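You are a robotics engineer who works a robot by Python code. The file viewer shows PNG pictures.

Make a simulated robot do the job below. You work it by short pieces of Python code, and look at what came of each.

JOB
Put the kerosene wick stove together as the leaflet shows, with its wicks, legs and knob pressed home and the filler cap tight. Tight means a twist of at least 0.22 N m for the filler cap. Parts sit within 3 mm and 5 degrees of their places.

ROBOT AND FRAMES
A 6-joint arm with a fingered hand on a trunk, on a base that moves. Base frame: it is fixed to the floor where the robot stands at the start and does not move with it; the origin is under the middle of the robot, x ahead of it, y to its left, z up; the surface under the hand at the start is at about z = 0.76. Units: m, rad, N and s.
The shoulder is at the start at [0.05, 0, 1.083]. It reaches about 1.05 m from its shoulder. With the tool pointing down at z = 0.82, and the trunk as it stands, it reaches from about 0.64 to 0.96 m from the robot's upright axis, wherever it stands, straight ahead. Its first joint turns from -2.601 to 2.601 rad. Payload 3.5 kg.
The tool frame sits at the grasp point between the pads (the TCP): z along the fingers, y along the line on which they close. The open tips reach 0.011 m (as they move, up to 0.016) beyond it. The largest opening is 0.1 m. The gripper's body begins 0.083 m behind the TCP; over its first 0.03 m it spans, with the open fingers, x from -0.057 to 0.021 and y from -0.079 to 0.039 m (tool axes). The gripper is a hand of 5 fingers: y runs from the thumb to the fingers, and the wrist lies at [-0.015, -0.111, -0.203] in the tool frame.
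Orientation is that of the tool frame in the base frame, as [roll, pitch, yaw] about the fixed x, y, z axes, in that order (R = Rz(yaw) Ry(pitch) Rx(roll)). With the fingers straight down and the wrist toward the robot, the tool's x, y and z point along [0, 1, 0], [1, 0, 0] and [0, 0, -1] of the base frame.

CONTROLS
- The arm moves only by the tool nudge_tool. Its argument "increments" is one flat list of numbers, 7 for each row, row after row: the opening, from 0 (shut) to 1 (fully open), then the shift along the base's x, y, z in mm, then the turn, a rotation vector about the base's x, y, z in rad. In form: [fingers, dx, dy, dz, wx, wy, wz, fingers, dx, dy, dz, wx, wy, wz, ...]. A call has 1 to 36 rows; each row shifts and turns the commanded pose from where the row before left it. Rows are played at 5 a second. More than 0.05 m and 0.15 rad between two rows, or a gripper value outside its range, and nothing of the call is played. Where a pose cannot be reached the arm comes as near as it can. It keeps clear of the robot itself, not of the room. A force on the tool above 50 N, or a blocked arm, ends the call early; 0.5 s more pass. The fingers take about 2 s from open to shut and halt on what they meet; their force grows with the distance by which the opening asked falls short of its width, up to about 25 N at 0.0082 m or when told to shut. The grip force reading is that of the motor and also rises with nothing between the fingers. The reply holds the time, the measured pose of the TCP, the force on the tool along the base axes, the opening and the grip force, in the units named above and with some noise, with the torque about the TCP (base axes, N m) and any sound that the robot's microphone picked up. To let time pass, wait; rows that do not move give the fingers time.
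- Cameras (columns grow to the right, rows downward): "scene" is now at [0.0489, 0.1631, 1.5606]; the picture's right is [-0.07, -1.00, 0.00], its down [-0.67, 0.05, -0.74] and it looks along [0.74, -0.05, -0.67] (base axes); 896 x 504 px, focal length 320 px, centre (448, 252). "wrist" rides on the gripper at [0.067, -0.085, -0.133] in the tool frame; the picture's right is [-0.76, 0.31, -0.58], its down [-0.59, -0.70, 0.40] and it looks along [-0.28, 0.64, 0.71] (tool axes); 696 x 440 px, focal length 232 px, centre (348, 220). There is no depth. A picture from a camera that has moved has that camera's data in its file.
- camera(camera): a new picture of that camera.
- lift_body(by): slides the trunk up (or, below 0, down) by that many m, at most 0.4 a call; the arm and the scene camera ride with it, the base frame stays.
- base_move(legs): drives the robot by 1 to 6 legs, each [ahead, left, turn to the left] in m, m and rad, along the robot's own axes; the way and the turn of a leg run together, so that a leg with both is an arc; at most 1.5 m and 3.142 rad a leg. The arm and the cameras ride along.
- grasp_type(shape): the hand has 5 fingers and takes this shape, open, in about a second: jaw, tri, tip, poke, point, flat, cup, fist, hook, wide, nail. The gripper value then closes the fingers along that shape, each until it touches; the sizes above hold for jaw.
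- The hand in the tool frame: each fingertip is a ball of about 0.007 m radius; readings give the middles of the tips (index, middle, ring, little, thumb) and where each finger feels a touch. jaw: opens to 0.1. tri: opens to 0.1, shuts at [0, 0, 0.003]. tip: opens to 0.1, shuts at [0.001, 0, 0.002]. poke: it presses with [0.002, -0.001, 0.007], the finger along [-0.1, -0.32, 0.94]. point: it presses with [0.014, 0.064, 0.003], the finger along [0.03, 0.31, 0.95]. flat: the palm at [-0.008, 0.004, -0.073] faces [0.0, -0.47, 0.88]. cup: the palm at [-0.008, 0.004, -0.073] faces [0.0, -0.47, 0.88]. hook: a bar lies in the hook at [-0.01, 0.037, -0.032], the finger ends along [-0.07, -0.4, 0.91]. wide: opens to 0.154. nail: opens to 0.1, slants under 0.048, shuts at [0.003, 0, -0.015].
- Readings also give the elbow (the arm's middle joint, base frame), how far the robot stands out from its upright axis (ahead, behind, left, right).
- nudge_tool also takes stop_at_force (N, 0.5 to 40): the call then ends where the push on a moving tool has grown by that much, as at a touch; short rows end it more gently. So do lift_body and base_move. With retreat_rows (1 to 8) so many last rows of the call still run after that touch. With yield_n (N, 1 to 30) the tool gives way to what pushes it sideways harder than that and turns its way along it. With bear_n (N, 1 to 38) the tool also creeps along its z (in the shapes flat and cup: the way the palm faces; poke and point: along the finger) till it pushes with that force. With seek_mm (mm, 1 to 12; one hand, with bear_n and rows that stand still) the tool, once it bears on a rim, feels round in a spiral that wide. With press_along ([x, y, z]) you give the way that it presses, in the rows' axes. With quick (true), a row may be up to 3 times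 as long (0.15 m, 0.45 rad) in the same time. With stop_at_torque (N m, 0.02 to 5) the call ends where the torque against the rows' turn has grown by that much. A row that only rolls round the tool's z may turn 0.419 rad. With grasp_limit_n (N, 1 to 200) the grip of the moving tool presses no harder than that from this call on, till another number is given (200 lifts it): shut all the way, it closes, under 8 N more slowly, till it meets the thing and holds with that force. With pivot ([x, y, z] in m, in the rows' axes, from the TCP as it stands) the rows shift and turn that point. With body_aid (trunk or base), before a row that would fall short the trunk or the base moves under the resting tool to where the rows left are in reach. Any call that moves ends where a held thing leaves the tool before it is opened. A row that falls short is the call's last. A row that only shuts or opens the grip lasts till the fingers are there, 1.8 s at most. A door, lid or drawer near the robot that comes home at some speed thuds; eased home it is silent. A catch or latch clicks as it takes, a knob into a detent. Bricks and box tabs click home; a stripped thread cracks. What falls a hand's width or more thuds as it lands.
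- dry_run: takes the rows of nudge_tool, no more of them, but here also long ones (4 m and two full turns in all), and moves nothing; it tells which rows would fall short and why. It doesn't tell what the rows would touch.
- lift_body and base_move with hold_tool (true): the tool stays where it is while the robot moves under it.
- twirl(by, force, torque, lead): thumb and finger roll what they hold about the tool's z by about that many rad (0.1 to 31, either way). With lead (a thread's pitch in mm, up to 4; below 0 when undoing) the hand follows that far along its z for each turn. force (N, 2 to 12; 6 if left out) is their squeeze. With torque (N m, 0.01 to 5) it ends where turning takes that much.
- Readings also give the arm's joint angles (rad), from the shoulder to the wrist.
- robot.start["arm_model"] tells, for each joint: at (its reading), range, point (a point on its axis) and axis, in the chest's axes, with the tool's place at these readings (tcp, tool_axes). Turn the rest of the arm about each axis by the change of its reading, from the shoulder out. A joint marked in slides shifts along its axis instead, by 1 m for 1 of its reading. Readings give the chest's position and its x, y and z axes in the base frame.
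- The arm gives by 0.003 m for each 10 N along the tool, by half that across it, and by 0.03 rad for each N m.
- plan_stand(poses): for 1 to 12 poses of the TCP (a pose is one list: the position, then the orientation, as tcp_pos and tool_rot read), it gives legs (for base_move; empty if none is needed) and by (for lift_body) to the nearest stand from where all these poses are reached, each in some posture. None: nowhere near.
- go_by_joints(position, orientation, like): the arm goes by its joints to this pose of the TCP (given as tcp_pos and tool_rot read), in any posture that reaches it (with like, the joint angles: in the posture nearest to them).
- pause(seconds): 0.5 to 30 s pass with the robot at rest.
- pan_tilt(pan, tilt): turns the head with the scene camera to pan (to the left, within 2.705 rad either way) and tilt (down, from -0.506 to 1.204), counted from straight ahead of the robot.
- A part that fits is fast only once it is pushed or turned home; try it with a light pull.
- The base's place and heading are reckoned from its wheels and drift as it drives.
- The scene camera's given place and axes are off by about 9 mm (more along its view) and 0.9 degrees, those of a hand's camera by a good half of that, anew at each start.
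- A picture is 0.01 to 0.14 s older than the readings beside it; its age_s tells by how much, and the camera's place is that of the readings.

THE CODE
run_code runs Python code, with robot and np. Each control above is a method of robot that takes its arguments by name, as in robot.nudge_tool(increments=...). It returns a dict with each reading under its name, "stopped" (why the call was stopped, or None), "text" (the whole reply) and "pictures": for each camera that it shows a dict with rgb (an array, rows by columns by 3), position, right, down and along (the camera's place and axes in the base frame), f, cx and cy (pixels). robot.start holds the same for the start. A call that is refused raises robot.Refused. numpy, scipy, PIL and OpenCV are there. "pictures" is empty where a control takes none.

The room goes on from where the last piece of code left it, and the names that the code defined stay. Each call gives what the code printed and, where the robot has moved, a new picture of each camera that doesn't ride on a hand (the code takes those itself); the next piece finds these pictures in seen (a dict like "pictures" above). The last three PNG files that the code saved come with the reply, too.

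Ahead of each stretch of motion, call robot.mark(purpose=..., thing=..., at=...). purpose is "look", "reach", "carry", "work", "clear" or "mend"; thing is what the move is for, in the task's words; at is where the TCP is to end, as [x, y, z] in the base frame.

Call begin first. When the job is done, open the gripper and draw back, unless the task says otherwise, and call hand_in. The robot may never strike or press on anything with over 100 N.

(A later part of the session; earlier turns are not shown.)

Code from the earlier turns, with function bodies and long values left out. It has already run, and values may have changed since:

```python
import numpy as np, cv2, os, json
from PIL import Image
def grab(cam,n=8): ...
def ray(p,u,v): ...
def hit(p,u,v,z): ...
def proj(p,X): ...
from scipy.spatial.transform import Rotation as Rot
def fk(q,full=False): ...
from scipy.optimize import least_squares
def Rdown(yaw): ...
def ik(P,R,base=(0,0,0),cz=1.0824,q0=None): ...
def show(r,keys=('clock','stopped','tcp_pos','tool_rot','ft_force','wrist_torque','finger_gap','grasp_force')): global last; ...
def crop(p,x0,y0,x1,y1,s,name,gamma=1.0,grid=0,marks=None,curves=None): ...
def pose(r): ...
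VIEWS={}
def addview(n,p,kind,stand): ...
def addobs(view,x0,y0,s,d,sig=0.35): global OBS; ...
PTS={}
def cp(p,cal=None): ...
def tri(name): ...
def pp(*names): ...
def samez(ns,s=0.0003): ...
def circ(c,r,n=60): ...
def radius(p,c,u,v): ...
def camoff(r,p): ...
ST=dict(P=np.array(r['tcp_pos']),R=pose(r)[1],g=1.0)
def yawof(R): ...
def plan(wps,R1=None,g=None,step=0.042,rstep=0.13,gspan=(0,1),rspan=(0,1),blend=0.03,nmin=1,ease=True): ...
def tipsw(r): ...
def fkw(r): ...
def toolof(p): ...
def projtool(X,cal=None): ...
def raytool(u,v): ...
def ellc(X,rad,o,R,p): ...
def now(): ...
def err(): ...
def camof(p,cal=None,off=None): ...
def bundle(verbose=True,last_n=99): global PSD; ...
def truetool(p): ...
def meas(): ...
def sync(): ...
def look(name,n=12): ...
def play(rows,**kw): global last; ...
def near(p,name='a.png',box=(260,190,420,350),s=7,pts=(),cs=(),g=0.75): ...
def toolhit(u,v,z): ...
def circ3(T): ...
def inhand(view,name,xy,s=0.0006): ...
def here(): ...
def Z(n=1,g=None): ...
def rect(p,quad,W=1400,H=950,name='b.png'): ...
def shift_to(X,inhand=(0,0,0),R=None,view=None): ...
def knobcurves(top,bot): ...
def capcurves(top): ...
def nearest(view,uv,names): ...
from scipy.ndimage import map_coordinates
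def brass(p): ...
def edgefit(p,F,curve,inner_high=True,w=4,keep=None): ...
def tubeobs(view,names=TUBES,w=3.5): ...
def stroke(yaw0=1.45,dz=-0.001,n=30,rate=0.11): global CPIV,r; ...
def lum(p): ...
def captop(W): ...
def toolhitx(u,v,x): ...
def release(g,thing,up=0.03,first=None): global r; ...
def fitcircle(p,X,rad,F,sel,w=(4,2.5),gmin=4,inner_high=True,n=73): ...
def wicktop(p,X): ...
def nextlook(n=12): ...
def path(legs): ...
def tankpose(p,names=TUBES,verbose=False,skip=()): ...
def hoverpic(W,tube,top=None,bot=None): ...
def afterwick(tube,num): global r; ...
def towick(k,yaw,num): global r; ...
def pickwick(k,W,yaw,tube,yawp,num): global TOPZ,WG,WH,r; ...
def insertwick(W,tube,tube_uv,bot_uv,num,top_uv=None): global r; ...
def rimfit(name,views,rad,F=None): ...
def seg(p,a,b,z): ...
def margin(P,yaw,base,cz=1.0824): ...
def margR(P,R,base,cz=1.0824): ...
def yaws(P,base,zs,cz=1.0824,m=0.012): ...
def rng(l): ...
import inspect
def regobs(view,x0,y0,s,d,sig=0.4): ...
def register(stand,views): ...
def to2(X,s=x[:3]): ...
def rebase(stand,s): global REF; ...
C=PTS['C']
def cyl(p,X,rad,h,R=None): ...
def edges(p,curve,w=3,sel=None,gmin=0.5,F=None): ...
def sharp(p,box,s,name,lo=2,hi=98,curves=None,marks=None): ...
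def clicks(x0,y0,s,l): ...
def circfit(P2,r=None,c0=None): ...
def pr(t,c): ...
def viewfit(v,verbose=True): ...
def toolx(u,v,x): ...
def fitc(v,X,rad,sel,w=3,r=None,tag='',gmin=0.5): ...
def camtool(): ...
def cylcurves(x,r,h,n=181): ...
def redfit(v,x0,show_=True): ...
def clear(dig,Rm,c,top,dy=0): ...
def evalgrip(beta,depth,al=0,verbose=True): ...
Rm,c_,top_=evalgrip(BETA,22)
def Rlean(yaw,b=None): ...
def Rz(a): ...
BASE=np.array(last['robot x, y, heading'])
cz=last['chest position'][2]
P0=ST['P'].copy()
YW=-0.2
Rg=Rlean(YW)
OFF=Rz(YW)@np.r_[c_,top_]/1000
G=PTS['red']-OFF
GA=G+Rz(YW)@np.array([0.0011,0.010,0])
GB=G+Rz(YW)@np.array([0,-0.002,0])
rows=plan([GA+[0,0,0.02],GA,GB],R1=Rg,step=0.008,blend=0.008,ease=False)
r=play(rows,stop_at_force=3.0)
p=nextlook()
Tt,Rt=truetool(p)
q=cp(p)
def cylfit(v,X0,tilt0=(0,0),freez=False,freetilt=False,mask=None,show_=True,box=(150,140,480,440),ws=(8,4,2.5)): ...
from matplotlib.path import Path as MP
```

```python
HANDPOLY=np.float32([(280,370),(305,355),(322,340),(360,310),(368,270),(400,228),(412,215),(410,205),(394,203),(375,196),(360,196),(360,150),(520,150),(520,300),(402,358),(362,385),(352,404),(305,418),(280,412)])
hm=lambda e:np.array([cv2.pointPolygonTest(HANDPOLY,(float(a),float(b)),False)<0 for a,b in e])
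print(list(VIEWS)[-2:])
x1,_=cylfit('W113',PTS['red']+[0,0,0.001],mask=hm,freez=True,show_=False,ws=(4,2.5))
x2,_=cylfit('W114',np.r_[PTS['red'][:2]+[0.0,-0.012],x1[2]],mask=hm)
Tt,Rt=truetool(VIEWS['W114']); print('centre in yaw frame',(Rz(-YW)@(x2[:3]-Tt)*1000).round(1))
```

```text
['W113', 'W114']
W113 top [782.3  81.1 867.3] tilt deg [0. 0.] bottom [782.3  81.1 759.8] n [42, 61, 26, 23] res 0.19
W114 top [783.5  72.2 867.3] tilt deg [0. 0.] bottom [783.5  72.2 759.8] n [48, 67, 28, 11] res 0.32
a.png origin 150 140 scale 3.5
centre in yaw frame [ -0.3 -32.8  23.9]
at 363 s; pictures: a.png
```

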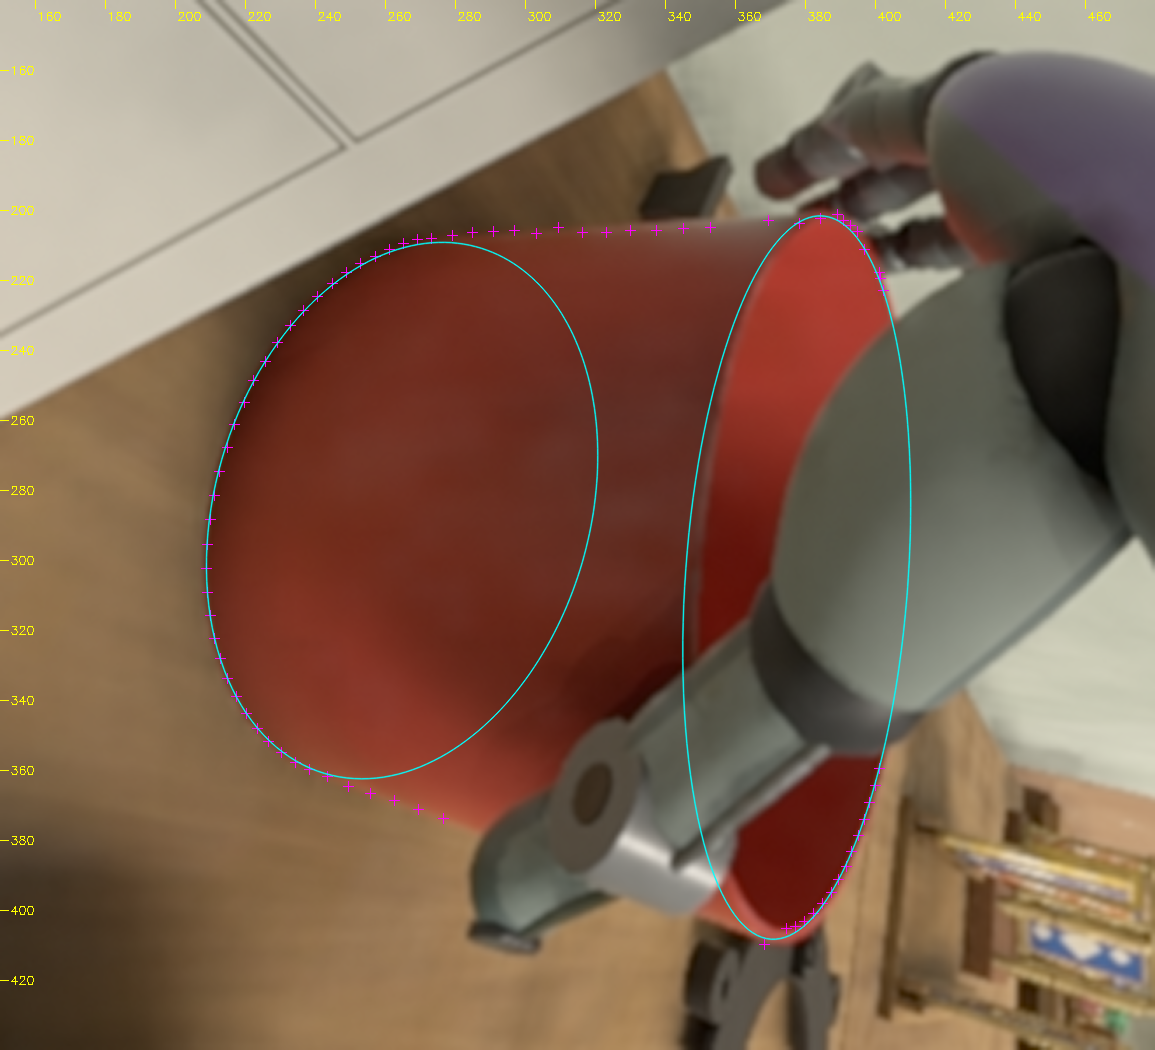

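```python
DIG=dict(thumb=[(0,-73.2,-3.8,7),(-3.3,-67.7,-25,8.3),(0,-45,-44.5,9.0),(0,-15,-52,11)],index=[(6.4,70.6,-9.4,7),(7,65,-27,7.3),(7,56,-45,8),(7,40,-65,8)],middle=[(-10.7,72.4,-6.1,7),(-11,69,-24,7.3),(-11,60,-45,8),(-11,42,-65,8)],ring=[(-27,72,-9,7),(-26,67.5,-26,7.3),(-25,58,-45,8),(-25,40,-65,8)],little=[(-43.2,67,-31,7),(-41,58,-45,7),(-39,48,-58,8),(-38,35,-72,8)])
def clear(dig,Rm,c,top,dy=0):
    P=np.array(DIG[dig],float); pts=np.concatenate([np.linspace(P[i],P[i+1],50) for i in range(3)]); pts[:,1]+=dy; W=pts[:,:3]@Rm.T
    rho=np.linalg.norm(W[:,:2]-c,axis=1); dr=np.where(rho>68,rho-68,np.where(rho<66,rho-66,0)); dz=np.maximum(W[:,2]-top,0)
    d=np.hypot(dr,dz)-pts[:,3]; k=d.argmin(); u=(W[k,:2]-c)/rho[k]; n=np.r_[u*dr[k],dz[k]]; n/=max(np.linalg.norm(n),1e-9)
    return d[k],n,W[k]-pts[k,3]*n,top-W[0,2]
Rm=Rlean(0); cc=clear('thumb',Rm,np.array([-0.3,-33.5]),24.4); print('check',cc[0],Rm.T@cc[2],clear('ring',Rm,np.array([-0.3,-33.5]),24.4)[0])
for b in (-15,-25,-32,-40,-50):
    for d,al in ((8,3),(8,6),(8,9),(12,3),(12,6),(12,9)):
        try: evalgrip(b,d,al)
        except Exception as e: print(b,d,al,e)
```

```text
check 0.8186639813207535 [ -3.31451192 -52.08457064 -27.23190398] -1.6059908949399908
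-15 8 3 matmul: Input operand 1 has a mismatch in its core dimension 0, with gufunc signature (n?,k),(k,m?)->(n?,m?) (size 4 is different from 3)
-15 8 6 matmul: Input operand 1 has a mismatch in its core dimension 0, with gufunc signature (n?,k),(k,m?)->(n?,m?) (size 4 is different from 3)
-15 8 9 matmul: Input operand 1 has a mismatch in its core dimension 0, with gufunc signature (n?,k),(k,m?)->(n?,m?) (size 4 is different from 3)
-15 12 3 matmul: Input operand 1 has a mismatch in its core dimension 0, with gufunc signature (n?,k),(k,m?)->(n?,m?) (size 4 is different from 3)
-15 12 6 matmul: Input operand 1 has a mismatch in its core dimension 0, with gufunc signature (n?,k),(k,m?)->(n?,m?) (size 4 is different from 3)
-15 12 9 matmul: Input operand 1 has a mismatch in its core dimension 0, with gufunc signature (n?,k),(k,m?)->(n?,m?) (size 4 is different from 3)
-25 8 3 matmul: Input operand 1 has a mismatch in its core dimension 0, with gufunc signature (n?,k),(k,m?)->(n?,m?) (size 4 is different from 3)
-25 8 6 matmul: Input operand 1 has a mismatch in its core dimension 0, with gufunc signature (n?,k),(k,m?)->(n?,m?) (size 4 is different from 3)
-25 8 9 matmul: Input operand 1 has a mismatch in its core dimension 0, with gufunc signature (n?,k),(k,m?)->(n?,m?) (size 4 is different from 3)
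-25 12 3 matmul: Input operand 1 has a mismatch in its core dimension 0, with gufunc signature (n?,k),(k,m?)->(n?,m?) (size 4 is different from 3)
-25 12 6 matmul: Input operand 1 has a mismatch in its core dimension 0, with gufunc signature (n?,k),(k,m?)->(n?,m?) (size 4 is different from 3)
-25 12 9 matmul: Input operand 1 has a mismatch in its core dimension 0, with gufunc signature (n?,k),(k,m?)->(n?,m?) (size 4 is different from 3)
-32 8 3 matmul: Input operand 1 has a mismatch in its core dimension 0, with gufunc signature (n?,k),(k,m?)->(n?,m?) (size 4 is different from 3)
-32 8 6 matmul: Input operand 1 has a mismatch in its core dimension 0, with gufunc signature (n?,k),(k,m?)->(n?,m?) (size 4 is different from 3)
-32 8 9 matmul: Input operand 1 has a mismatch in its core dimension 0, with gufunc signature (n?,k),(k,m?)->(n?,m?) (size 4 is different from 3)
-32 12 3 matmul: Input operand 1 has a mismatch in its core dimension 0, with gufunc signature (n?,k),(k,m?)->(n?,m?) (size 4 is different from 3)
-32 12 6 matmul: Input operand 1 has a mismatch in its core dimension 0, with gufunc signature (n?,k),(k,m?)->(n?,m?) (size 4 is different from 3)
-32 12 9 matmul: Input operand 1 has a mismatch in its core dimension 0, with gufunc signature (n?,k),(k,m?)->(n?,m?) (size 4 is different from 3)
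-40 8 3 matmul: Input operand 1 has a mismatch in its core dimension 0, with gufunc signature (n?,k),(k,m?)->(n?,m?) (size 4 is different from 3)
-40 8 6 matmul: Input operand 1 has a mismatch in its core dimension 0, with gufunc signature (n?,k),(k,m?)->(n?,m?) (size 4 is different from 3)
-40 8 9 matmul: Input operand 1 has a mismatch in its core dimension 0, with gufunc signature (n?,k),(k,m?)->(n?,m?) (size 4 is different from 3)
-40 12 3 matmul: Input operand 1 has a mismatch in its core dimension 0, with gufunc signature (n?,k),(k,m?)->(n?,m?) (size 4 is different from 3)
-40 12 6 matmul: Input operand 1 has a mismatch in its core dimension 0, with gufunc signature (n?,k),(k,m?)->(n?,m?) (size 4 is different from 3)
-40 12 9 matmul: Input operand 1 has a mismatch in its core dimension 0, with gufunc signature (n?,k),(k,m?)->(n?,m?) (size 4 is different from 3)
-50 8 3 matmul: Input operand 1 has a mismatch in its core dimension 0, with gufunc signature (n?,k),(k,m?)->(n?,m?) (size 4 is different from 3)
-50 8 6 matmul: Input operand 1 has a mismatch in its core dimension 0, with gufunc signature (n?,k),(k,m?)->(n?,m?) (size 4 is different from 3)
-50 8 9 matmul: Input operand 1 has a mismatch in its core dimension 0, with gufunc signature (n?,k),(k,m?)->(n?,m?) (size 4 is different from 3)
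-50 12 3 matmul: Input operand 1 has a mismatch in its core dimension 0, with gufunc signature (n?,k),(k,m?)->(n?,m?) (size 4 is different from 3)
-50 12 6 matmul: Input operand 1 has a mismatch in its core dimension 0, with gufunc signature (n?,k),(k,m?)->(n?,m?) (size 4 is different from 3)
-50 12 9 matmul: Input operand 1 has a mismatch in its core dimension 0, with gufunc signature (n?,k),(k,m?)->(n?,m?) (size 4 is different from 3)
at 363 s; pictures: none, as the robot has not moved
```

```python
src=inspect.getsource(evalgrip).replace("np.array(DIG['thumb'][0])","np.array(DIG['thumb'][0][:3])").replace("print('beta',beta,","print('beta',beta,'al',al,")
exec(src)
for b in (-15,-25,-32,-40,-50):
    for d,al in ((8,3),(8,6),(8,9),(12,3),(12,6),(12,9)):
        evalgrip(b,d,al)
```

```text
beta -15 al 3 depth 8 c [ -3.1 -32.1] top 15.4 mu 0.63 [('thumb', 'az 28 el 18 dep 8'), ('index(-9.5)', 'az 35 el 4 dep 11'), ('middle(-3.3)', 'az 19 el 4 dep 10'), ('ring(0.0)', 'az 7 el 11 dep 3')] little clr 16
beta -15 al 6 depth 8 c [ -3.5 -33.9] top 19.0 mu 0.69 [('thumb', 'az 30 el 19 dep 8'), ('index(-11.4)', 'az 38 el 9 dep 18'), ('middle(-4.6)', 'az 22 el 13 dep 17'), ('ring(0.0)', 'az 9 el 6 dep 11')] little clr 9
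beta -15 al 9 depth 8 c [ -3.9 -35.8] top 22.7 mu 1.13 [('thumb', 'az 33 el 21 dep 8'), ('middle(-4.9)', 'az 24 el 9 dep 24'), ('ring(0.0)', 'az 12 el 17 dep 18')] little clr 4
beta -15 al 3 depth 12 c [ -3.4 -35. ] top 19.4 mu 0.71 [('thumb', 'az 31 el 16 dep 12'), ('index(-11.9)', 'az 39 el 3 dep 15'), ('middle(-4.6)', 'az 23 el 4 dep 14'), ('ring(0.0)', 'az 10 el 11 dep 7')] little clr 12
beta -15 al 6 depth 12 c [ -3.5 -36.4] top 23.0 mu 0.86 [('thumb', 'az 33 el 17 dep 12'), ('middle(-4.7)', 'az 25 el 12 dep 21'), ('ring(0.0)', 'az 12 el 7 dep 15')] little clr 5
beta -15 al 9 depth 12 c [ -4.3 -38.9] top 26.7 mu 1.27 [('thumb', 'az 36 el 21 dep 12'), ('middle(-6.2)', 'az 28 el 7 dep 28'), ('ring(0.0)', 'az 16 el 16 dep 22')] little clr 1
beta -25 al 3 depth 8 c [ -2.3 -27.8] top 14.9 mu 0.62 [('thumb', 'az 27 el 12 dep 8'), ('index(-7.5)', 'az 32 el 0 dep 12'), ('middle(-2.1)', 'az 18 el 2 dep 8'), ('ring(0.0)', 'az 4 el 13 dep -1')] little clr 21
beta -25 al 6 depth 8 c [ -3.1 -29.7] top 18.4 mu 0.60 [('thumb', 'az 30 el 14 dep 8'), ('index(-8.9)', 'az 29 el 0 dep 18'), ('middle(-3.3)', 'az 15 el 0 dep 15'), ('ring(0.0)', 'az 7 el 7 dep 6')] little clr 15
beta -25 al 9 depth 8 c [ -3.2 -30.6] top 21.8 mu 0.60 [('thumb', 'az 32 el 18 dep 8'), ('index(-8.9)', 'az 29 el 0 dep 25'), ('middle(-3.2)', 'az 15 el 0 dep 22'), ('ring(0.0)', 'az 9 el 3 dep 13')] little clr 9
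beta -25 al 3 depth 12 c [ -2.8 -30.5] top 18.9 mu 0.66 [('thumb', 'az 30 el 12 dep 12'), ('index(-9.7)', 'az 32 el 0 dep 16'), ('middle(-3.5)', 'az 21 el 0 dep 12'), ('ring(0.0)', 'az 8 el 10 dep 3')] little clr 17
beta -25 al 6 depth 12 c [ -3.2 -31.8] top 22.4 mu 0.65 [('thumb', 'az 32 el 14 dep 12'), ('index(-10.4)', 'az 31 el 0 dep 22'), ('middle(-4.1)', 'az 17 el 0 dep 19'), ('ring(0.0)', 'az 10 el 5 dep 10')] little clr 11
beta -25 al 9 depth 12 c [ -3.5 -33. ] top 25.8 mu 0.81 [('thumb', 'az 35 el 15 dep 12'), ('index(-10.6)', 'az 31 el 0 dep 29'), ('middle(-4.1)', 'az 17 el 0 dep 25'), ('ring(0.0)', 'az 13 el 14 dep 17')] little clr 6
beta -32 al 3 depth 8 c [ -1.1 -23.5] top 14.5 mu 0.85 [('thumb', 'az 25 el 12 dep 8'), ('index(-4.3)', 'az 27 el 0 dep 13'), ('middle(-0.1)', 'az 15 el 1 dep 7'), ('ring(0.0)', 'az 3 el 38 dep -4')] little clr 25
beta -32 al 6 depth 8 c [ -2.7 -26.8] top 17.7 mu 0.59 [('thumb', 'az 29 el 13 dep 8'), ('index(-7.0)', 'az 27 el 0 dep 19'), ('middle(-2.4)', 'az 13 el 0 dep 13'), ('ring(0.0)', 'az 5 el 8 dep 2')] little clr 19
beta -32 al 9 depth 8 c [ -3.1 -27.8] top 20.9 mu 0.60 [('thumb', 'az 32 el 15 dep 8'), ('index(-7.0)', 'az 26 el 0 dep 25'), ('middle(-2.4)', 'az 12 el 0 dep 19'), ('ring(0.0)', 'az 8 el 4 dep 9')] little clr 13
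beta -32 al 3 depth 12 c [ -2.4 -27.5] top 18.5 mu 0.66 [('thumb', 'az 29 el 8 dep 12'), ('index(-7.6)', 'az 29 el 0 dep 17'), ('middle(-2.6)', 'az 17 el 0 dep 11'), ('ring(0.0)', 'az 6 el 12 dep -0')] little clr 21
beta -32 al 6 depth 12 c [ -3.  -28.8] top 21.7 mu 0.65 [('thumb', 'az 32 el 9 dep 12'), ('index(-8.3)', 'az 28 el 0 dep 23'), ('middle(-3.1)', 'az 15 el 0 dep 17'), ('ring(0.0)', 'az 9 el 6 dep 6')] little clr 15
beta -32 al 9 depth 12 c [-12.9  12.5] top 24.9 mu 38968957.07 [('thumb', 'az 4 el 0 dep 12'), ('index(0.0)', 'az 11 el 30 dep 30'), ('middle(-7.2)', 'az -6 el 21 dep 23')] little clr 21
beta -40 al 3 depth 8 c [ -1.  -21.4] top 13.8 mu 0.72 [('thumb', 'az 25 el 9 dep 8'), ('index(-3.3)', 'az 24 el 0 dep 13'), ('middle(0.0)', 'az 14 el 0 dep 5')] little clr 28
beta -40 al 6 depth 8 c [ -2.2 -23.5] top 16.8 mu 0.64 [('thumb', 'az 29 el 8 dep 8'), ('index(-4.6)', 'az 24 el 0 dep 19'), ('middle(-1.2)', 'az 11 el 0 dep 11'), ('ring(0.0)', 'az 3 el 14 dep -2')] little clr 23
beta -40 al 9 depth 8 c [ -2.9 -24.7] top 19.6 mu 0.59 [('thumb', 'az 32 el 10 dep 8'), ('index(-5.0)', 'az 23 el 0 dep 25'), ('middle(-1.6)', 'az 10 el 0 dep 17'), ('ring(0.0)', 'az 5 el 5 dep 4')] little clr 17
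beta -40 al 3 depth 12 c [ -1.4 -23.4] top 17.8 mu 0.81 [('thumb', 'az 28 el 7 dep 12'), ('index(-4.7)', 'az 25 el 0 dep 17'), ('middle(-0.9)', 'az 14 el 0 dep 9'), ('ring(0.0)', 'az 5 el 30 dep -4')] little clr 24
beta -40 al 6 depth 12 c [ -2.7 -25.4] top 20.8 mu 0.63 [('thumb', 'az 32 el 8 dep 12'), ('index(-6.0)', 'az 25 el 0 dep 23'), ('middle(-2.1)', 'az 13 el 0 dep 15'), ('ring(0.0)', 'az 7 el 6 dep 2')] little clr 19
beta -40 al 9 depth 12 c [ -2.9 -25.9] top 23.6 mu 0.65 [('thumb', 'az 35 el 9 dep 12'), ('index(-5.6)', 'az 24 el 0 dep 28'), ('middle(-1.8)', 'az 11 el 0 dep 21'), ('ring(0.0)', 'az 9 el 2 dep 8')] little clr 14
beta -50 al 3 depth 8 c [ -1.  -19.3] top 12.9 mu 0.71 [('thumb', 'az 25 el 3 dep 8'), ('index(-2.4)', 'az 22 el 0 dep 14'), ('middle(0.0)', 'az 12 el 0 dep 3')] little clr 31
beta -50 al 6 depth 8 c [ -1.5 -19.5] top 15.3 mu 0.73 [('thumb', 'az 28 el 5 dep 8'), ('index(-2.1)', 'az 20 el 0 dep 19'), ('middle(0.0)', 'az 9 el 0 dep 8')] little clr 26
beta -50 al 9 depth 8 c [ -2.3 -20.6] top 17.8 mu 0.61 [('thumb', 'az 32 el 6 dep 8'), ('index(-2.4)', 'az 18 el 0 dep 24'), ('middle(-0.4)', 'az 7 el 0 dep 13'), ('ring(0.0)', 'az 1 el 11 dep -1')] little clr 22
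beta -50 al 3 depth 12 c [ -0.9 -19.8] top 16.9 mu 1.27 [('thumb', 'az 37 el 49 dep 12'), ('index(-2.5)', 'az 22 el 0 dep 18'), ('middle(0.0)', 'az 12 el 0 dep 7')] little clr 27
beta -50 al 6 depth 12 c [ -1.9 -21.8] top 19.3 mu 1.21 [('thumb', 'az 41 el 48 dep 12'), ('index(-3.4)', 'az 22 el 0 dep 23'), ('middle(-0.8)', 'az 11 el 0 dep 12'), ('ring(0.0)', 'az 4 el 19 dep -2')] little clr 22
beta -50 al 9 depth 12 c [ -2.6 -23.4] top 21.8 mu 1.21 [('thumb', 'az 47 el 48 dep 12'), ('index(-3.7)', 'az 21 el 0 dep 27'), ('middle(-1.2)', 'az 10 el 0 dep 17'), ('ring(0.0)', 'az 6 el 3 dep 3')] little clr 18
at 363 s; pictures: none, as the robot has not moved
```

```python
PTS['red']=np.array([0.7835,0.0718,0.8678])
Rm,c_,top_=evalgrip(-32,8,7)
Rg=Rz(YW)@Rm; OFF=Rz(YW)@np.r_[c_,top_]/1000; G=PTS['red']-OFF
robot.mark(purpose='mend',thing='red shield',at=[float(v) for v in G])
sync(); GA=G+Rz(YW)@np.array([0.0,0.012,0]); GB=G+Rz(YW)@np.array([0,-0.0015,0])
rows=path([([GA],dict(R1=Rg,rstep=0.045,nmin=3,ease=False)),([GB],dict(step=0.005,ease=False))])
r=play(rows,stop_at_force=3.0); print(r['fingertips'])
p=nextlook(); v=list(VIEWS)[-1]; Tt,Rt=truetool(p)
x2,_=cylfit(v,np.r_[PTS['red'][:2],0.8678],mask=hm,ws=(5,3,2.5)); print('centre in yaw frame',(Rz(-YW)@(x2[:3]-Tt)*1000).round(1))
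for t in np.array(r['fingertips']): w=Tt+Rt@t-x2[:3]; print('r %.1f depth %.1f'%(np.linalg.norm(w[:2])*1000,-w[2]*1000))
```

```text
beta -32 al 7 depth 8 c [ -2.9 -27.3] top 18.8 mu 0.60 [('thumb', 'az 30 el 13 dep 8'), ('index(-7.1)', 'az 27 el 0 dep 21'), ('middle(-2.5)', 'az 13 el 0 dep 15'), ('ring(0.0)', 'az 6 el 7 dep 4')] little clr 17
t=364.9 n=6 P [792.2  97.1 848.1] yaw -0.264 err [ 0.7  0.6 -0.9] [-5.  2.  2.] F [0.3, 1.0, 0.6] T [0.0, -0.01, -0.02] gap 0.1293 grip 0.1 
     touch : [None, None, [-0.0284, 0.0632, -0.0139], None, [-0.0042, -0.0627, -0.0136]]
[[0.006, 0.0707, -0.0098], [-0.0101, 0.0725, -0.0062], [-0.0264, 0.0719, -0.0077], [-0.0433, 0.0676, -0.0316], [0.0009, -0.0725, -0.0042]]
W115 top [784.3  70.1 867.8] tilt deg [0. 0.] bottom [784.3  70.1 760.3] n [33, 66, 26, 17] res 0.32
a.png origin 150 140 scale 3.5
centre in yaw frame [ -2.4 -28.   19.7]
r 81.2 depth 22.0
r 77.3 depth 16.6
r 75.0 depth 6.6
r 73.6 depth -23.0
r 77.7 depth 9.1
at 365 s; pictures: scene, a.png
```

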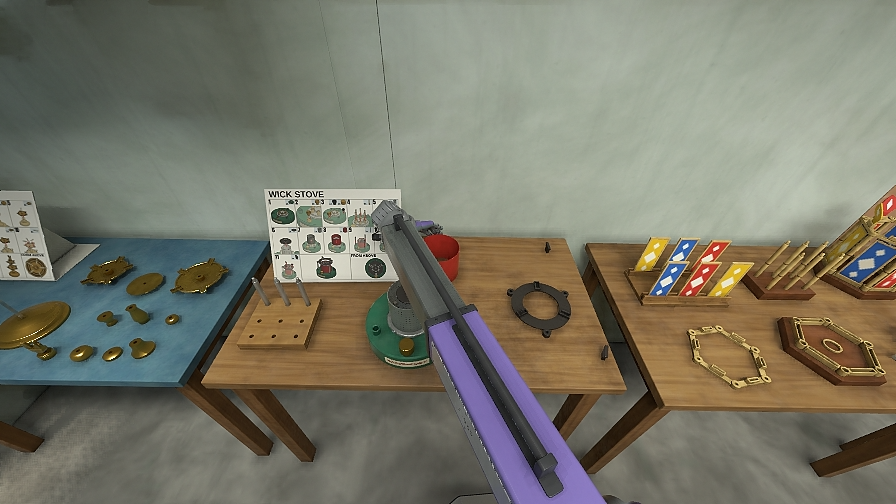

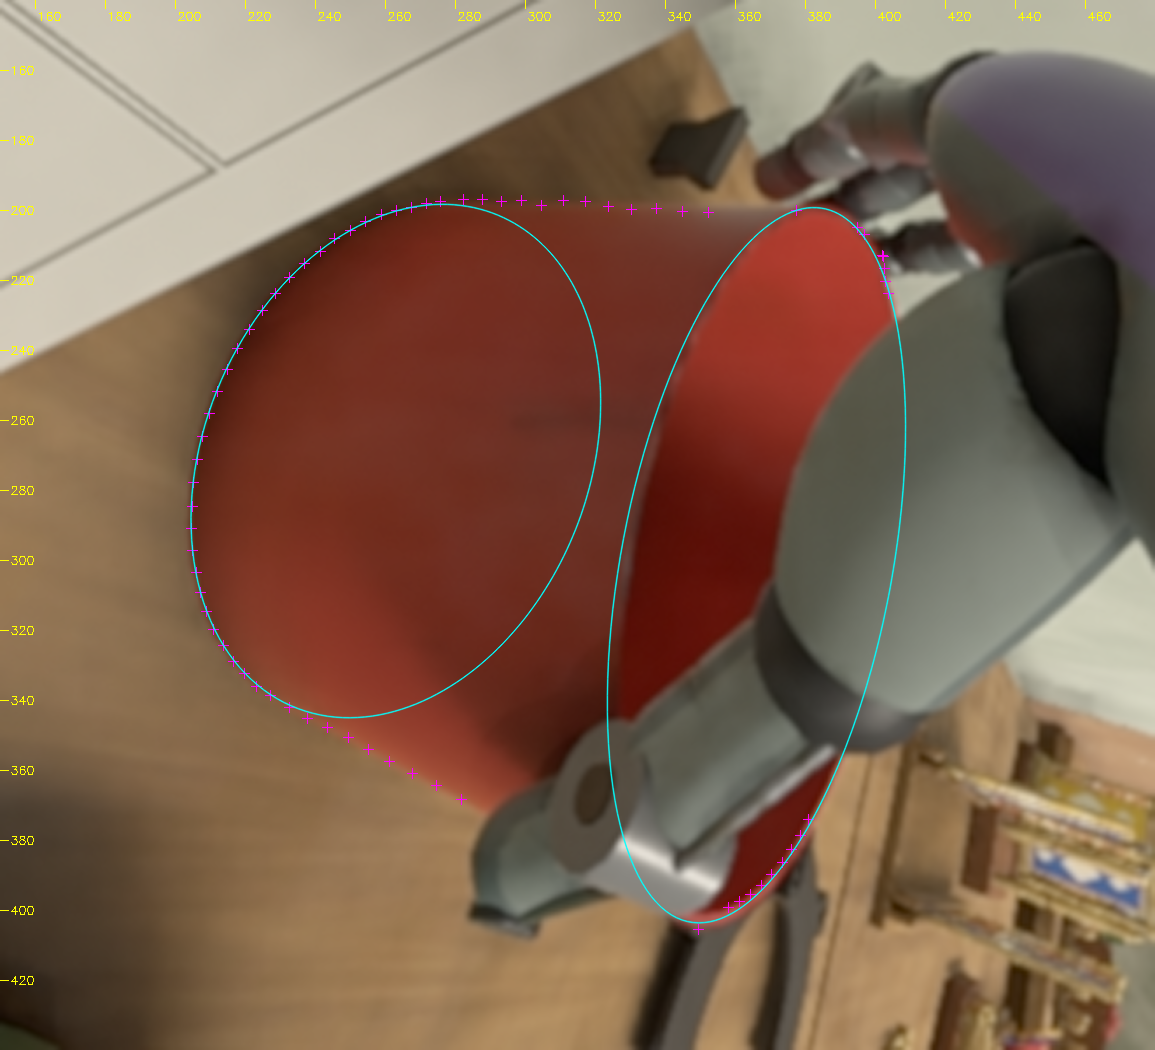

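```python
r=play(Z(1,0.6)+Z(4,0.6),grasp_limit_n=10); print(r['fingertips'])
p=nextlook(); v=list(VIEWS)[-1]; Tt,Rt=truetool(p)
x3,b3=cylfit(v,x2[:3],mask=hm,ws=(6,3,2.5),freez=True,freetilt=True); print('centre in yaw frame',(Rz(-YW)@(x3[:3]-Tt)*1000).round(1))
```

```text
t=366.4 n=5 P [792.5  97.1 848.5] yaw -0.264 err [ 1.   0.6 -0.5] [-6.  0.  2.] F [-0.2, 2.0, 1.1] T [-0.06, -0.08, 0.02] gap 0.111 grip 10.1 
     mean force : [0.2, 0.44, 0.9]
     touch : [[0.0021, 0.0501, 0.0017], [-0.0117, 0.0579, 0.0017], [-0.0278, 0.0582, -0.0114], None, [-0.0019, -0.0606, 0.0003]]
[[0.0064, 0.0539, -0.0014], [-0.0103, 0.062, 0.0015], [-0.027, 0.066, -0.0045], [-0.0428, 0.0518, -0.0197], [0.0013, -0.0664, -0.0009]]
W116 top [781.7  62.  868.7] tilt deg [-1.46  1.82] bottom [778.2  59.2 761.3] n [39, 66, 18, 14] res 0.31
a.png origin 150 140 scale 3.5
centre in yaw frame [ -3.7 -36.6  20.2]
at 366 s; pictures: scene, a.png
```

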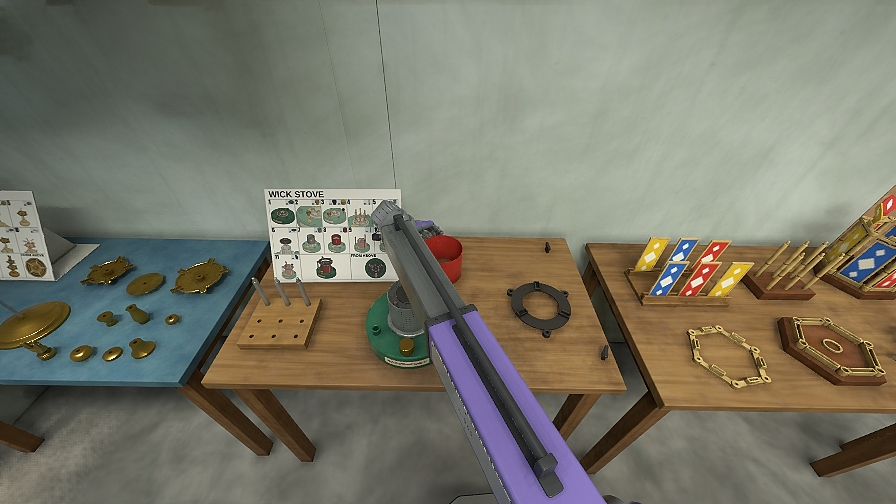

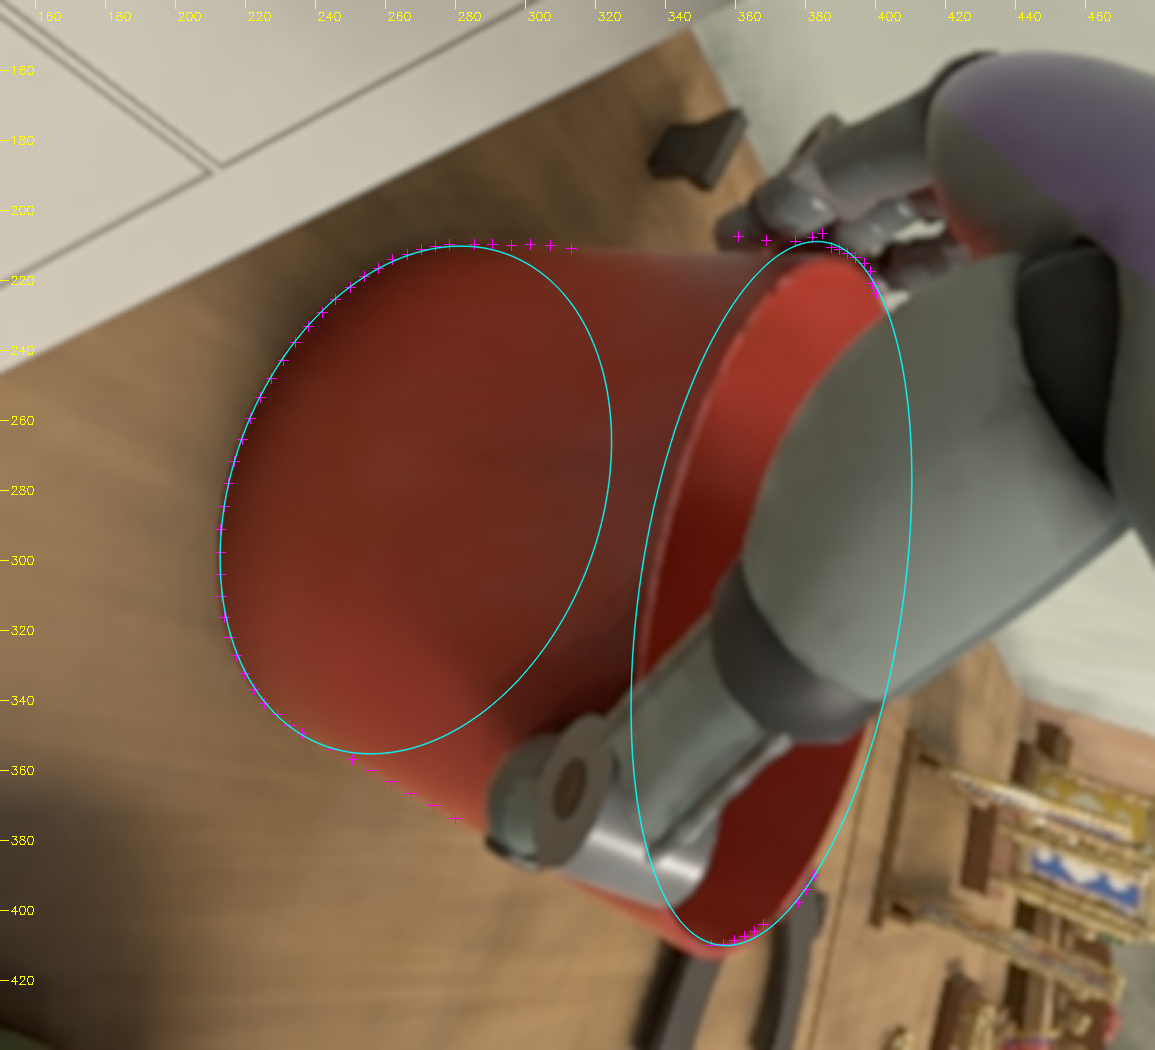

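```python
HANDPOLY=np.float32([(283,365),(305,340),(322,338),(350,305),(358,270),(398,226),(404,222),(392,214),(352,214),(350,150),(520,150),(520,300),(398,350),(356,385),(346,402),(303,392),(283,386)])
def inhand(v,x,b):
    Tt,Rt=truetool(VIEWS[v]); a=Rt.T@(x[:3]-Tt); c=Rt.T@(b-Tt); print('   in hand top',(a*1000).round(1),'bottom',(c*1000).round(1)); return a,c
x3,b3=cylfit('W116',[0.781,0.060,0.8678],mask=hm,ws=(4,3,2.5),freez=True,freetilt=True,show_=False); inhand('W116',x3,b3)
sync(); P0=ST['P'].copy()
Tp=np.r_[C[:2],0.9295]-(x3[:3]-P0)
robot.mark(purpose='carry',thing='red shield',at=[float(v) for v in Tp])
r=play(plan([P0+[0,0,0.016]],step=0.006)+Z(2)); print(r['fingertips'])
p=nextlook(); v=list(VIEWS)[-1]; x4,b4=cylfit(v,x3[:3]+[0,0,0.014],x3[3:],mask=hm,ws=(6,3,2.5),freez=True,freetilt=True,show_=False); inhand(v,x4,b4)
r=robot.pause(seconds=1.5); show(r); print(r['fingertips'])
p2=nextlook(); v=list(VIEWS)[-1]; x5,b5=cylfit(v,x4[:3],x4[3:],mask=hm,ws=(4,3,2.5),freez=True,freetilt=True); inhand(v,x5,b5)
a=p['f32']; b=p2['f32']; Image.fromarray(np.clip(np.dstack([a[...,1],b[...,1],b[...,1]])*1.8,0,255).astype(np.uint8)[160:430,190:450]).resize((1040,1080),Image.BICUBIC).save('b.png')
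```

```text
W116 top [780.3  57.9 867.1] tilt deg [0.86 0.95] bottom [778.6  59.6 759.6] n [43, 68, 26, 16] res 0.11
   in hand top [-44.4  -3.4   6.6] bottom [14.1  5.4 96.3]
t=368.4 n=7 P [793.2  97.  864.9] yaw -0.264 err [ 0.7 -0.1  0.4] [ 0.  2. -0.] F [0.0, 0.8, -0.5] T [0.03, -0.02, 0.0] gap 0.0755 grip 1.5 
     mean force : [-0.05, 0.37, -0.2]
     touch : [None, [-0.0142, 0.0394, 0.007], None, None, None]
[[0.0061, 0.0402, 0.0037], [-0.0111, 0.0428, 0.0042], [-0.0272, 0.0645, -0.0042], [-0.0422, 0.038, -0.0135], [-0.0006, -0.0464, 0.0036]]
W117 top [769.   32.1 866. ] tilt deg [0.39 0.12] bottom [768.7  32.9 758.5] n [46, 70, 26, 24] res 0.13
   in hand top [-58.3  -6.5  36.7] bottom [ -0.3   4.2 126.6]
clock=369.9 | stopped=None | tcp_pos=[0.7928, 0.0975, 0.8659] | tool_rot=[-3.018, 0.565, 1.374] | ft_force=[0.4, 0.2, 0.4] | wrist_torque=[0.02, 0.0, -0.01] | finger_gap=0.0916 | grasp_force=0.0
   mean force : [0.12, 0.16, -0.1]
[[0.0056, 0.052, 0.0011], [-0.01, 0.0541, 0.0038], [-0.0276, 0.0533, -0.0003], [-0.0425, 0.0516, -0.0191], [-0.0018, -0.054, 0.002]]
W118 top [768.7  32.4 867.1] tilt deg [0.42 0.07] bottom [768.5  33.2 759.6] n [42, 70, 26, 26] res 0.14
a.png origin 150 140 scale 3.5
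   in hand top [-58.5  -6.5  36. ] bottom [ -0.4   4.3 125.8]
at 370 s; pictures: scene, a.png, b.png
```

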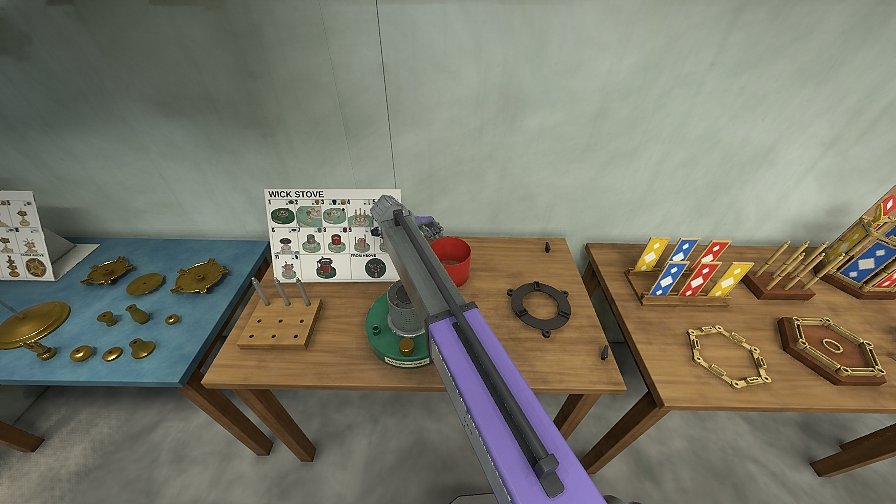

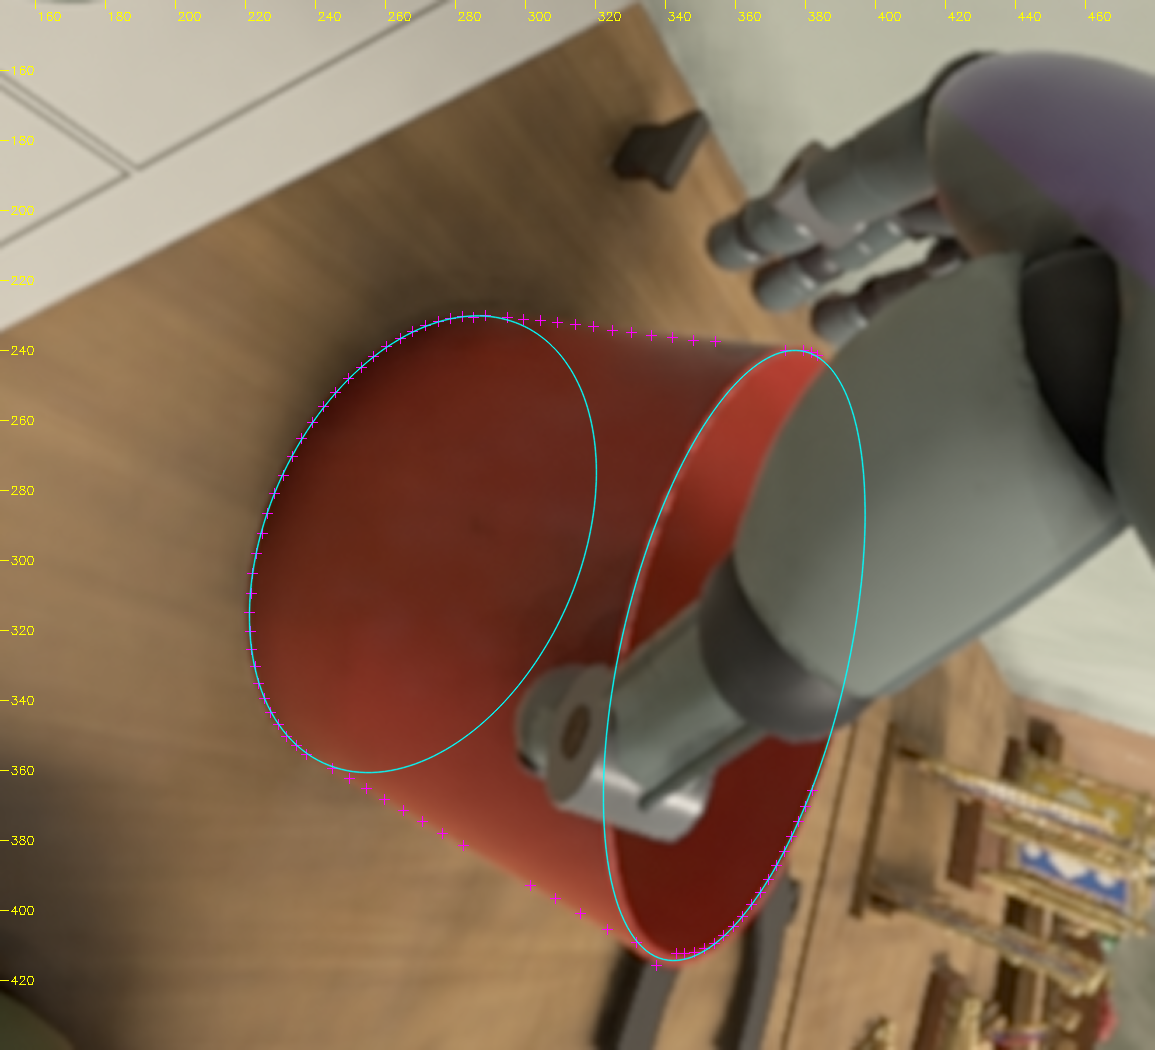

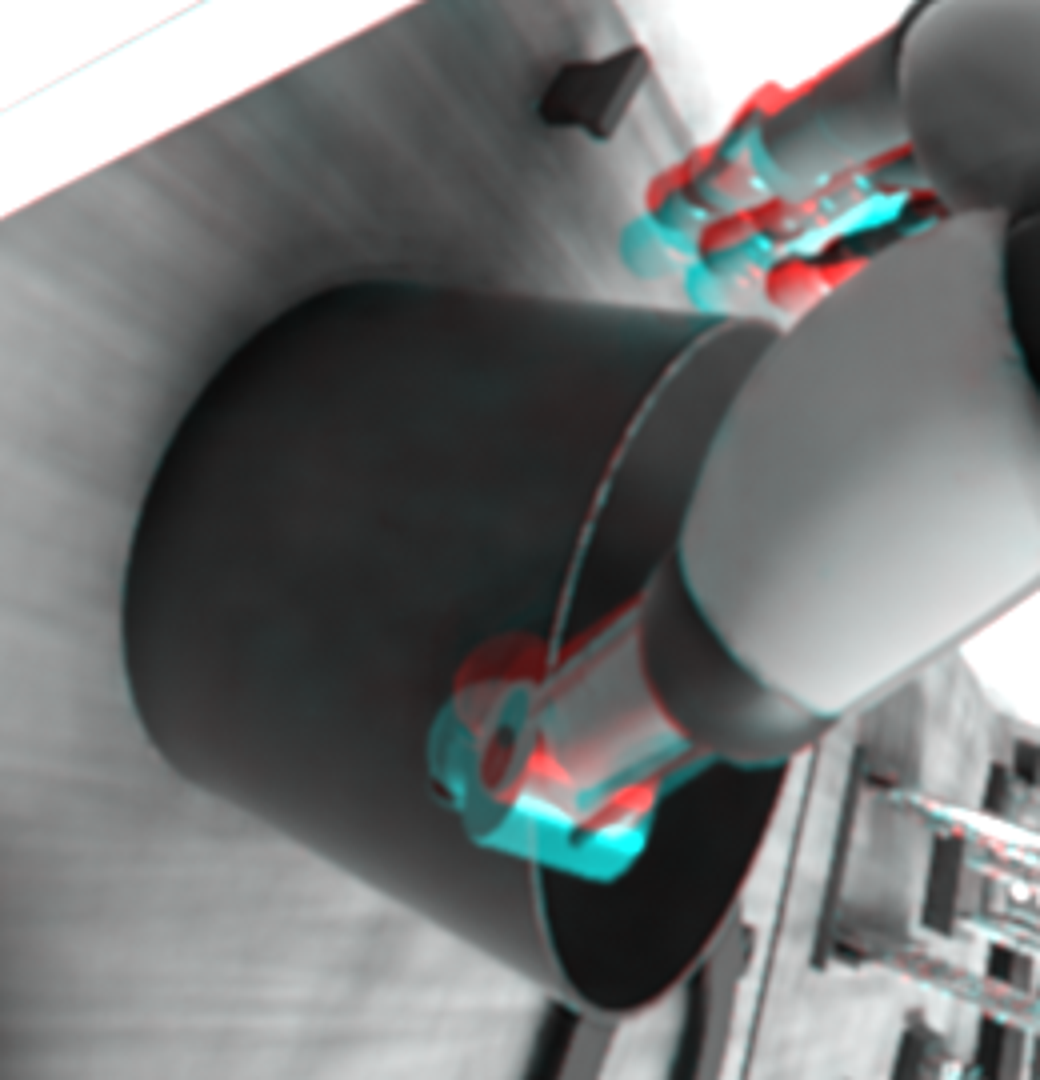

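```python
PTS['red']=np.array([0.7687,0.0326,0.8678])
print('index DIP',(toolx(352,234,0.008)*1000).round(1),'PIP',(toolx(372,210,0.008)*1000).round(1),'middle DIP',(toolx(372,246,-0.009)*1000).round(1),'tips',VIEWS['W83']['r']['fingertips'][:2])
GAM=np.radians(24)
def Rpinch(yaw,g=None): return Rdown(yaw)@Rot.from_rotvec([-(GAM if g is None else g),0,0]).as_matrix()
print(Rpinch(0).round(2))
def pinchpose(top,yaw,depth=0.010):
    R=Rpinch(yaw); h=np.array([np.cos(yaw),np.sin(yaw),0]); return np.array(top)-h*0.0668-[0,0,depth]-R@[0,0,0.0033],R
for yaw in np.arange(0.4,2.01,0.2):
    G,R=pinchpose(PTS['red'],yaw); T,_=pinchpose(np.r_[C[:2],0.9295],yaw); cam=G+R@[0.067,-0.085,-0.133]
    print('%.1f'%yaw,'pick %.3f %.3f'%(margR(G,R,BASE,cz),margR(G+[0,0,0.19],R,BASE,cz)),'place %.3f %.3f'%(margR(T,R,BASE,cz),margR(T+[0,0,0.135],R,BASE,cz)),'cam',cam.round(3),'to axis %.3f'%np.linalg.norm(cam[:2]-C[:2]))
```

```text
index DIP [ 8.  19.1 -8.5] PIP [  8.   34.4 -24.8] middle DIP [ -9.   19.  -11.7] tips [[0.0081, 0.0127, 0.0029], [-0.0094, 0.0096, 0.0037]]
[[ 0.    0.91  0.41]
 [ 1.    0.    0.  ]
 [ 0.    0.41 -0.91]]
0.4 pick 0.061 0.066 place -0.150 -0.131 cam [0.558 0.016 0.948] to axis 0.140
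0.6 pick 0.090 0.095 place -0.134 -0.116 cam [ 0.566 -0.025  0.948] to axis 0.182
0.8 pick 0.129 0.133 place -0.104 -0.087 cam [ 0.581 -0.064  0.948] to axis 0.222
1.0 pick 0.158 0.138 place -0.064 -0.048 cam [ 0.604 -0.099  0.948] to axis 0.261
1.2 pick 0.109 0.103 place -0.017 -0.003 cam [ 0.634 -0.129  0.948] to axis 0.298
1.4 pick 0.059 0.056 place 0.032 0.045 cam [ 0.669 -0.153  0.948] to axis 0.332
1.6 pick 0.010 0.006 place 0.077 0.054 cam [ 0.708 -0.169  0.948] to axis 0.362
1.8 pick -0.037 -0.040 place 0.045 0.024 cam [ 0.749 -0.177  0.948] to axis 0.389
2.0 pick -0.080 -0.083 place 0.015 -0.005 cam [ 0.791 -0.177  0.948] to axis 0.413
at 370 s; pictures: none, as the robot has not moved
```

```python
sync(); P0=ST['P'].copy(); YW=0.85
G,Rg=pinchpose(PTS['red'],YW)
robot.mark(purpose='reach',thing='red shield',at=[float(v) for v in G])
r=play(plan([P0+[0,0.004,0.048]],step=0.025))
r=robot.grasp_type(shape='tri'); show(r); ST['g']=1.0
rows=plan([np.r_[0.765,0.04,0.935],np.r_[G[:2],0.925],np.r_[G[:2],0.888]],R1=Rg,g=0.30,rspan=(0,0.8),gspan=(0,0.6),rstep=0.135,blend=0.03)
print(len(rows),robot.dry_run(increments=[float(v) for row in rows for v in row])['text'][:250])
r=play(rows); print(r['fingertips'])
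p=nextlook(); v=list(VIEWS)[-1]; Tt,Rt=truetool(p); q=cp(p)
crop(p,190,70,500,380,3.5,'a.png',0.75,20,curves=[proj(q,circ(PTS['red'],0.068)),proj(q,circ(np.r_[PTS['red'][:2],0.761],0.068))],marks=[projtool(t) for t in np.array(r['fingertips'])]);
```

```text
t=370.5 n=2 P [793.   96.9 865.3] yaw -0.264 err [  0.2  -4.1 -48. ] [-2.  1.  0.] F [0.0, 0.0, 0.2] T [-0.03, -0.01, 0.01] gap 0.0916 grip 0.0 STOP stopped in row 2: the held thing left the tool; the commanded pose is now the measured one
     stopped in row 2 : the held thing left the tool; the commanded pose is now the measured one
clock=371.4 | stopped=None | tcp_pos=[0.7922, 0.0966, 0.8652] | tool_rot=[-3.017, 0.565, 1.374] | ft_force=[0.8, 0.1, 0.0] | wrist_torque=[-0.01, -0.01, -0.02] | finger_gap=0.1 | grasp_force=0.1
15 every row is in reach
fingertips at the last pose, as now bent (base frame): [[0.75, 0.026, 0.91], [0.764, 0.016, 0.906], [0.723, -0.056, 0.913], [0.73, -0.063, 0.919], [0.689, -0.057, 0.861]]
t=375.4 n=15 P [725.2 -19.8 887.3] yaw 0.847 err [ 1.5 -1.2 -0.7] [ 3.  5. -1.] F [-0.5, 0.3, 0.5] T [-0.04, 0.0, 0.01] gap 0.0293 grip 0.0 
[[0.0089, 0.0229, 0.0038], [-0.0088, 0.0221, 0.0037], [-0.0236, -0.0174, -0.041], [-0.034, -0.0163, -0.0486], [0.0001, -0.0229, 0.003]]
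a.png origin 190 70 scale 3.5
at 375 s; pictures: scene, a.png
```

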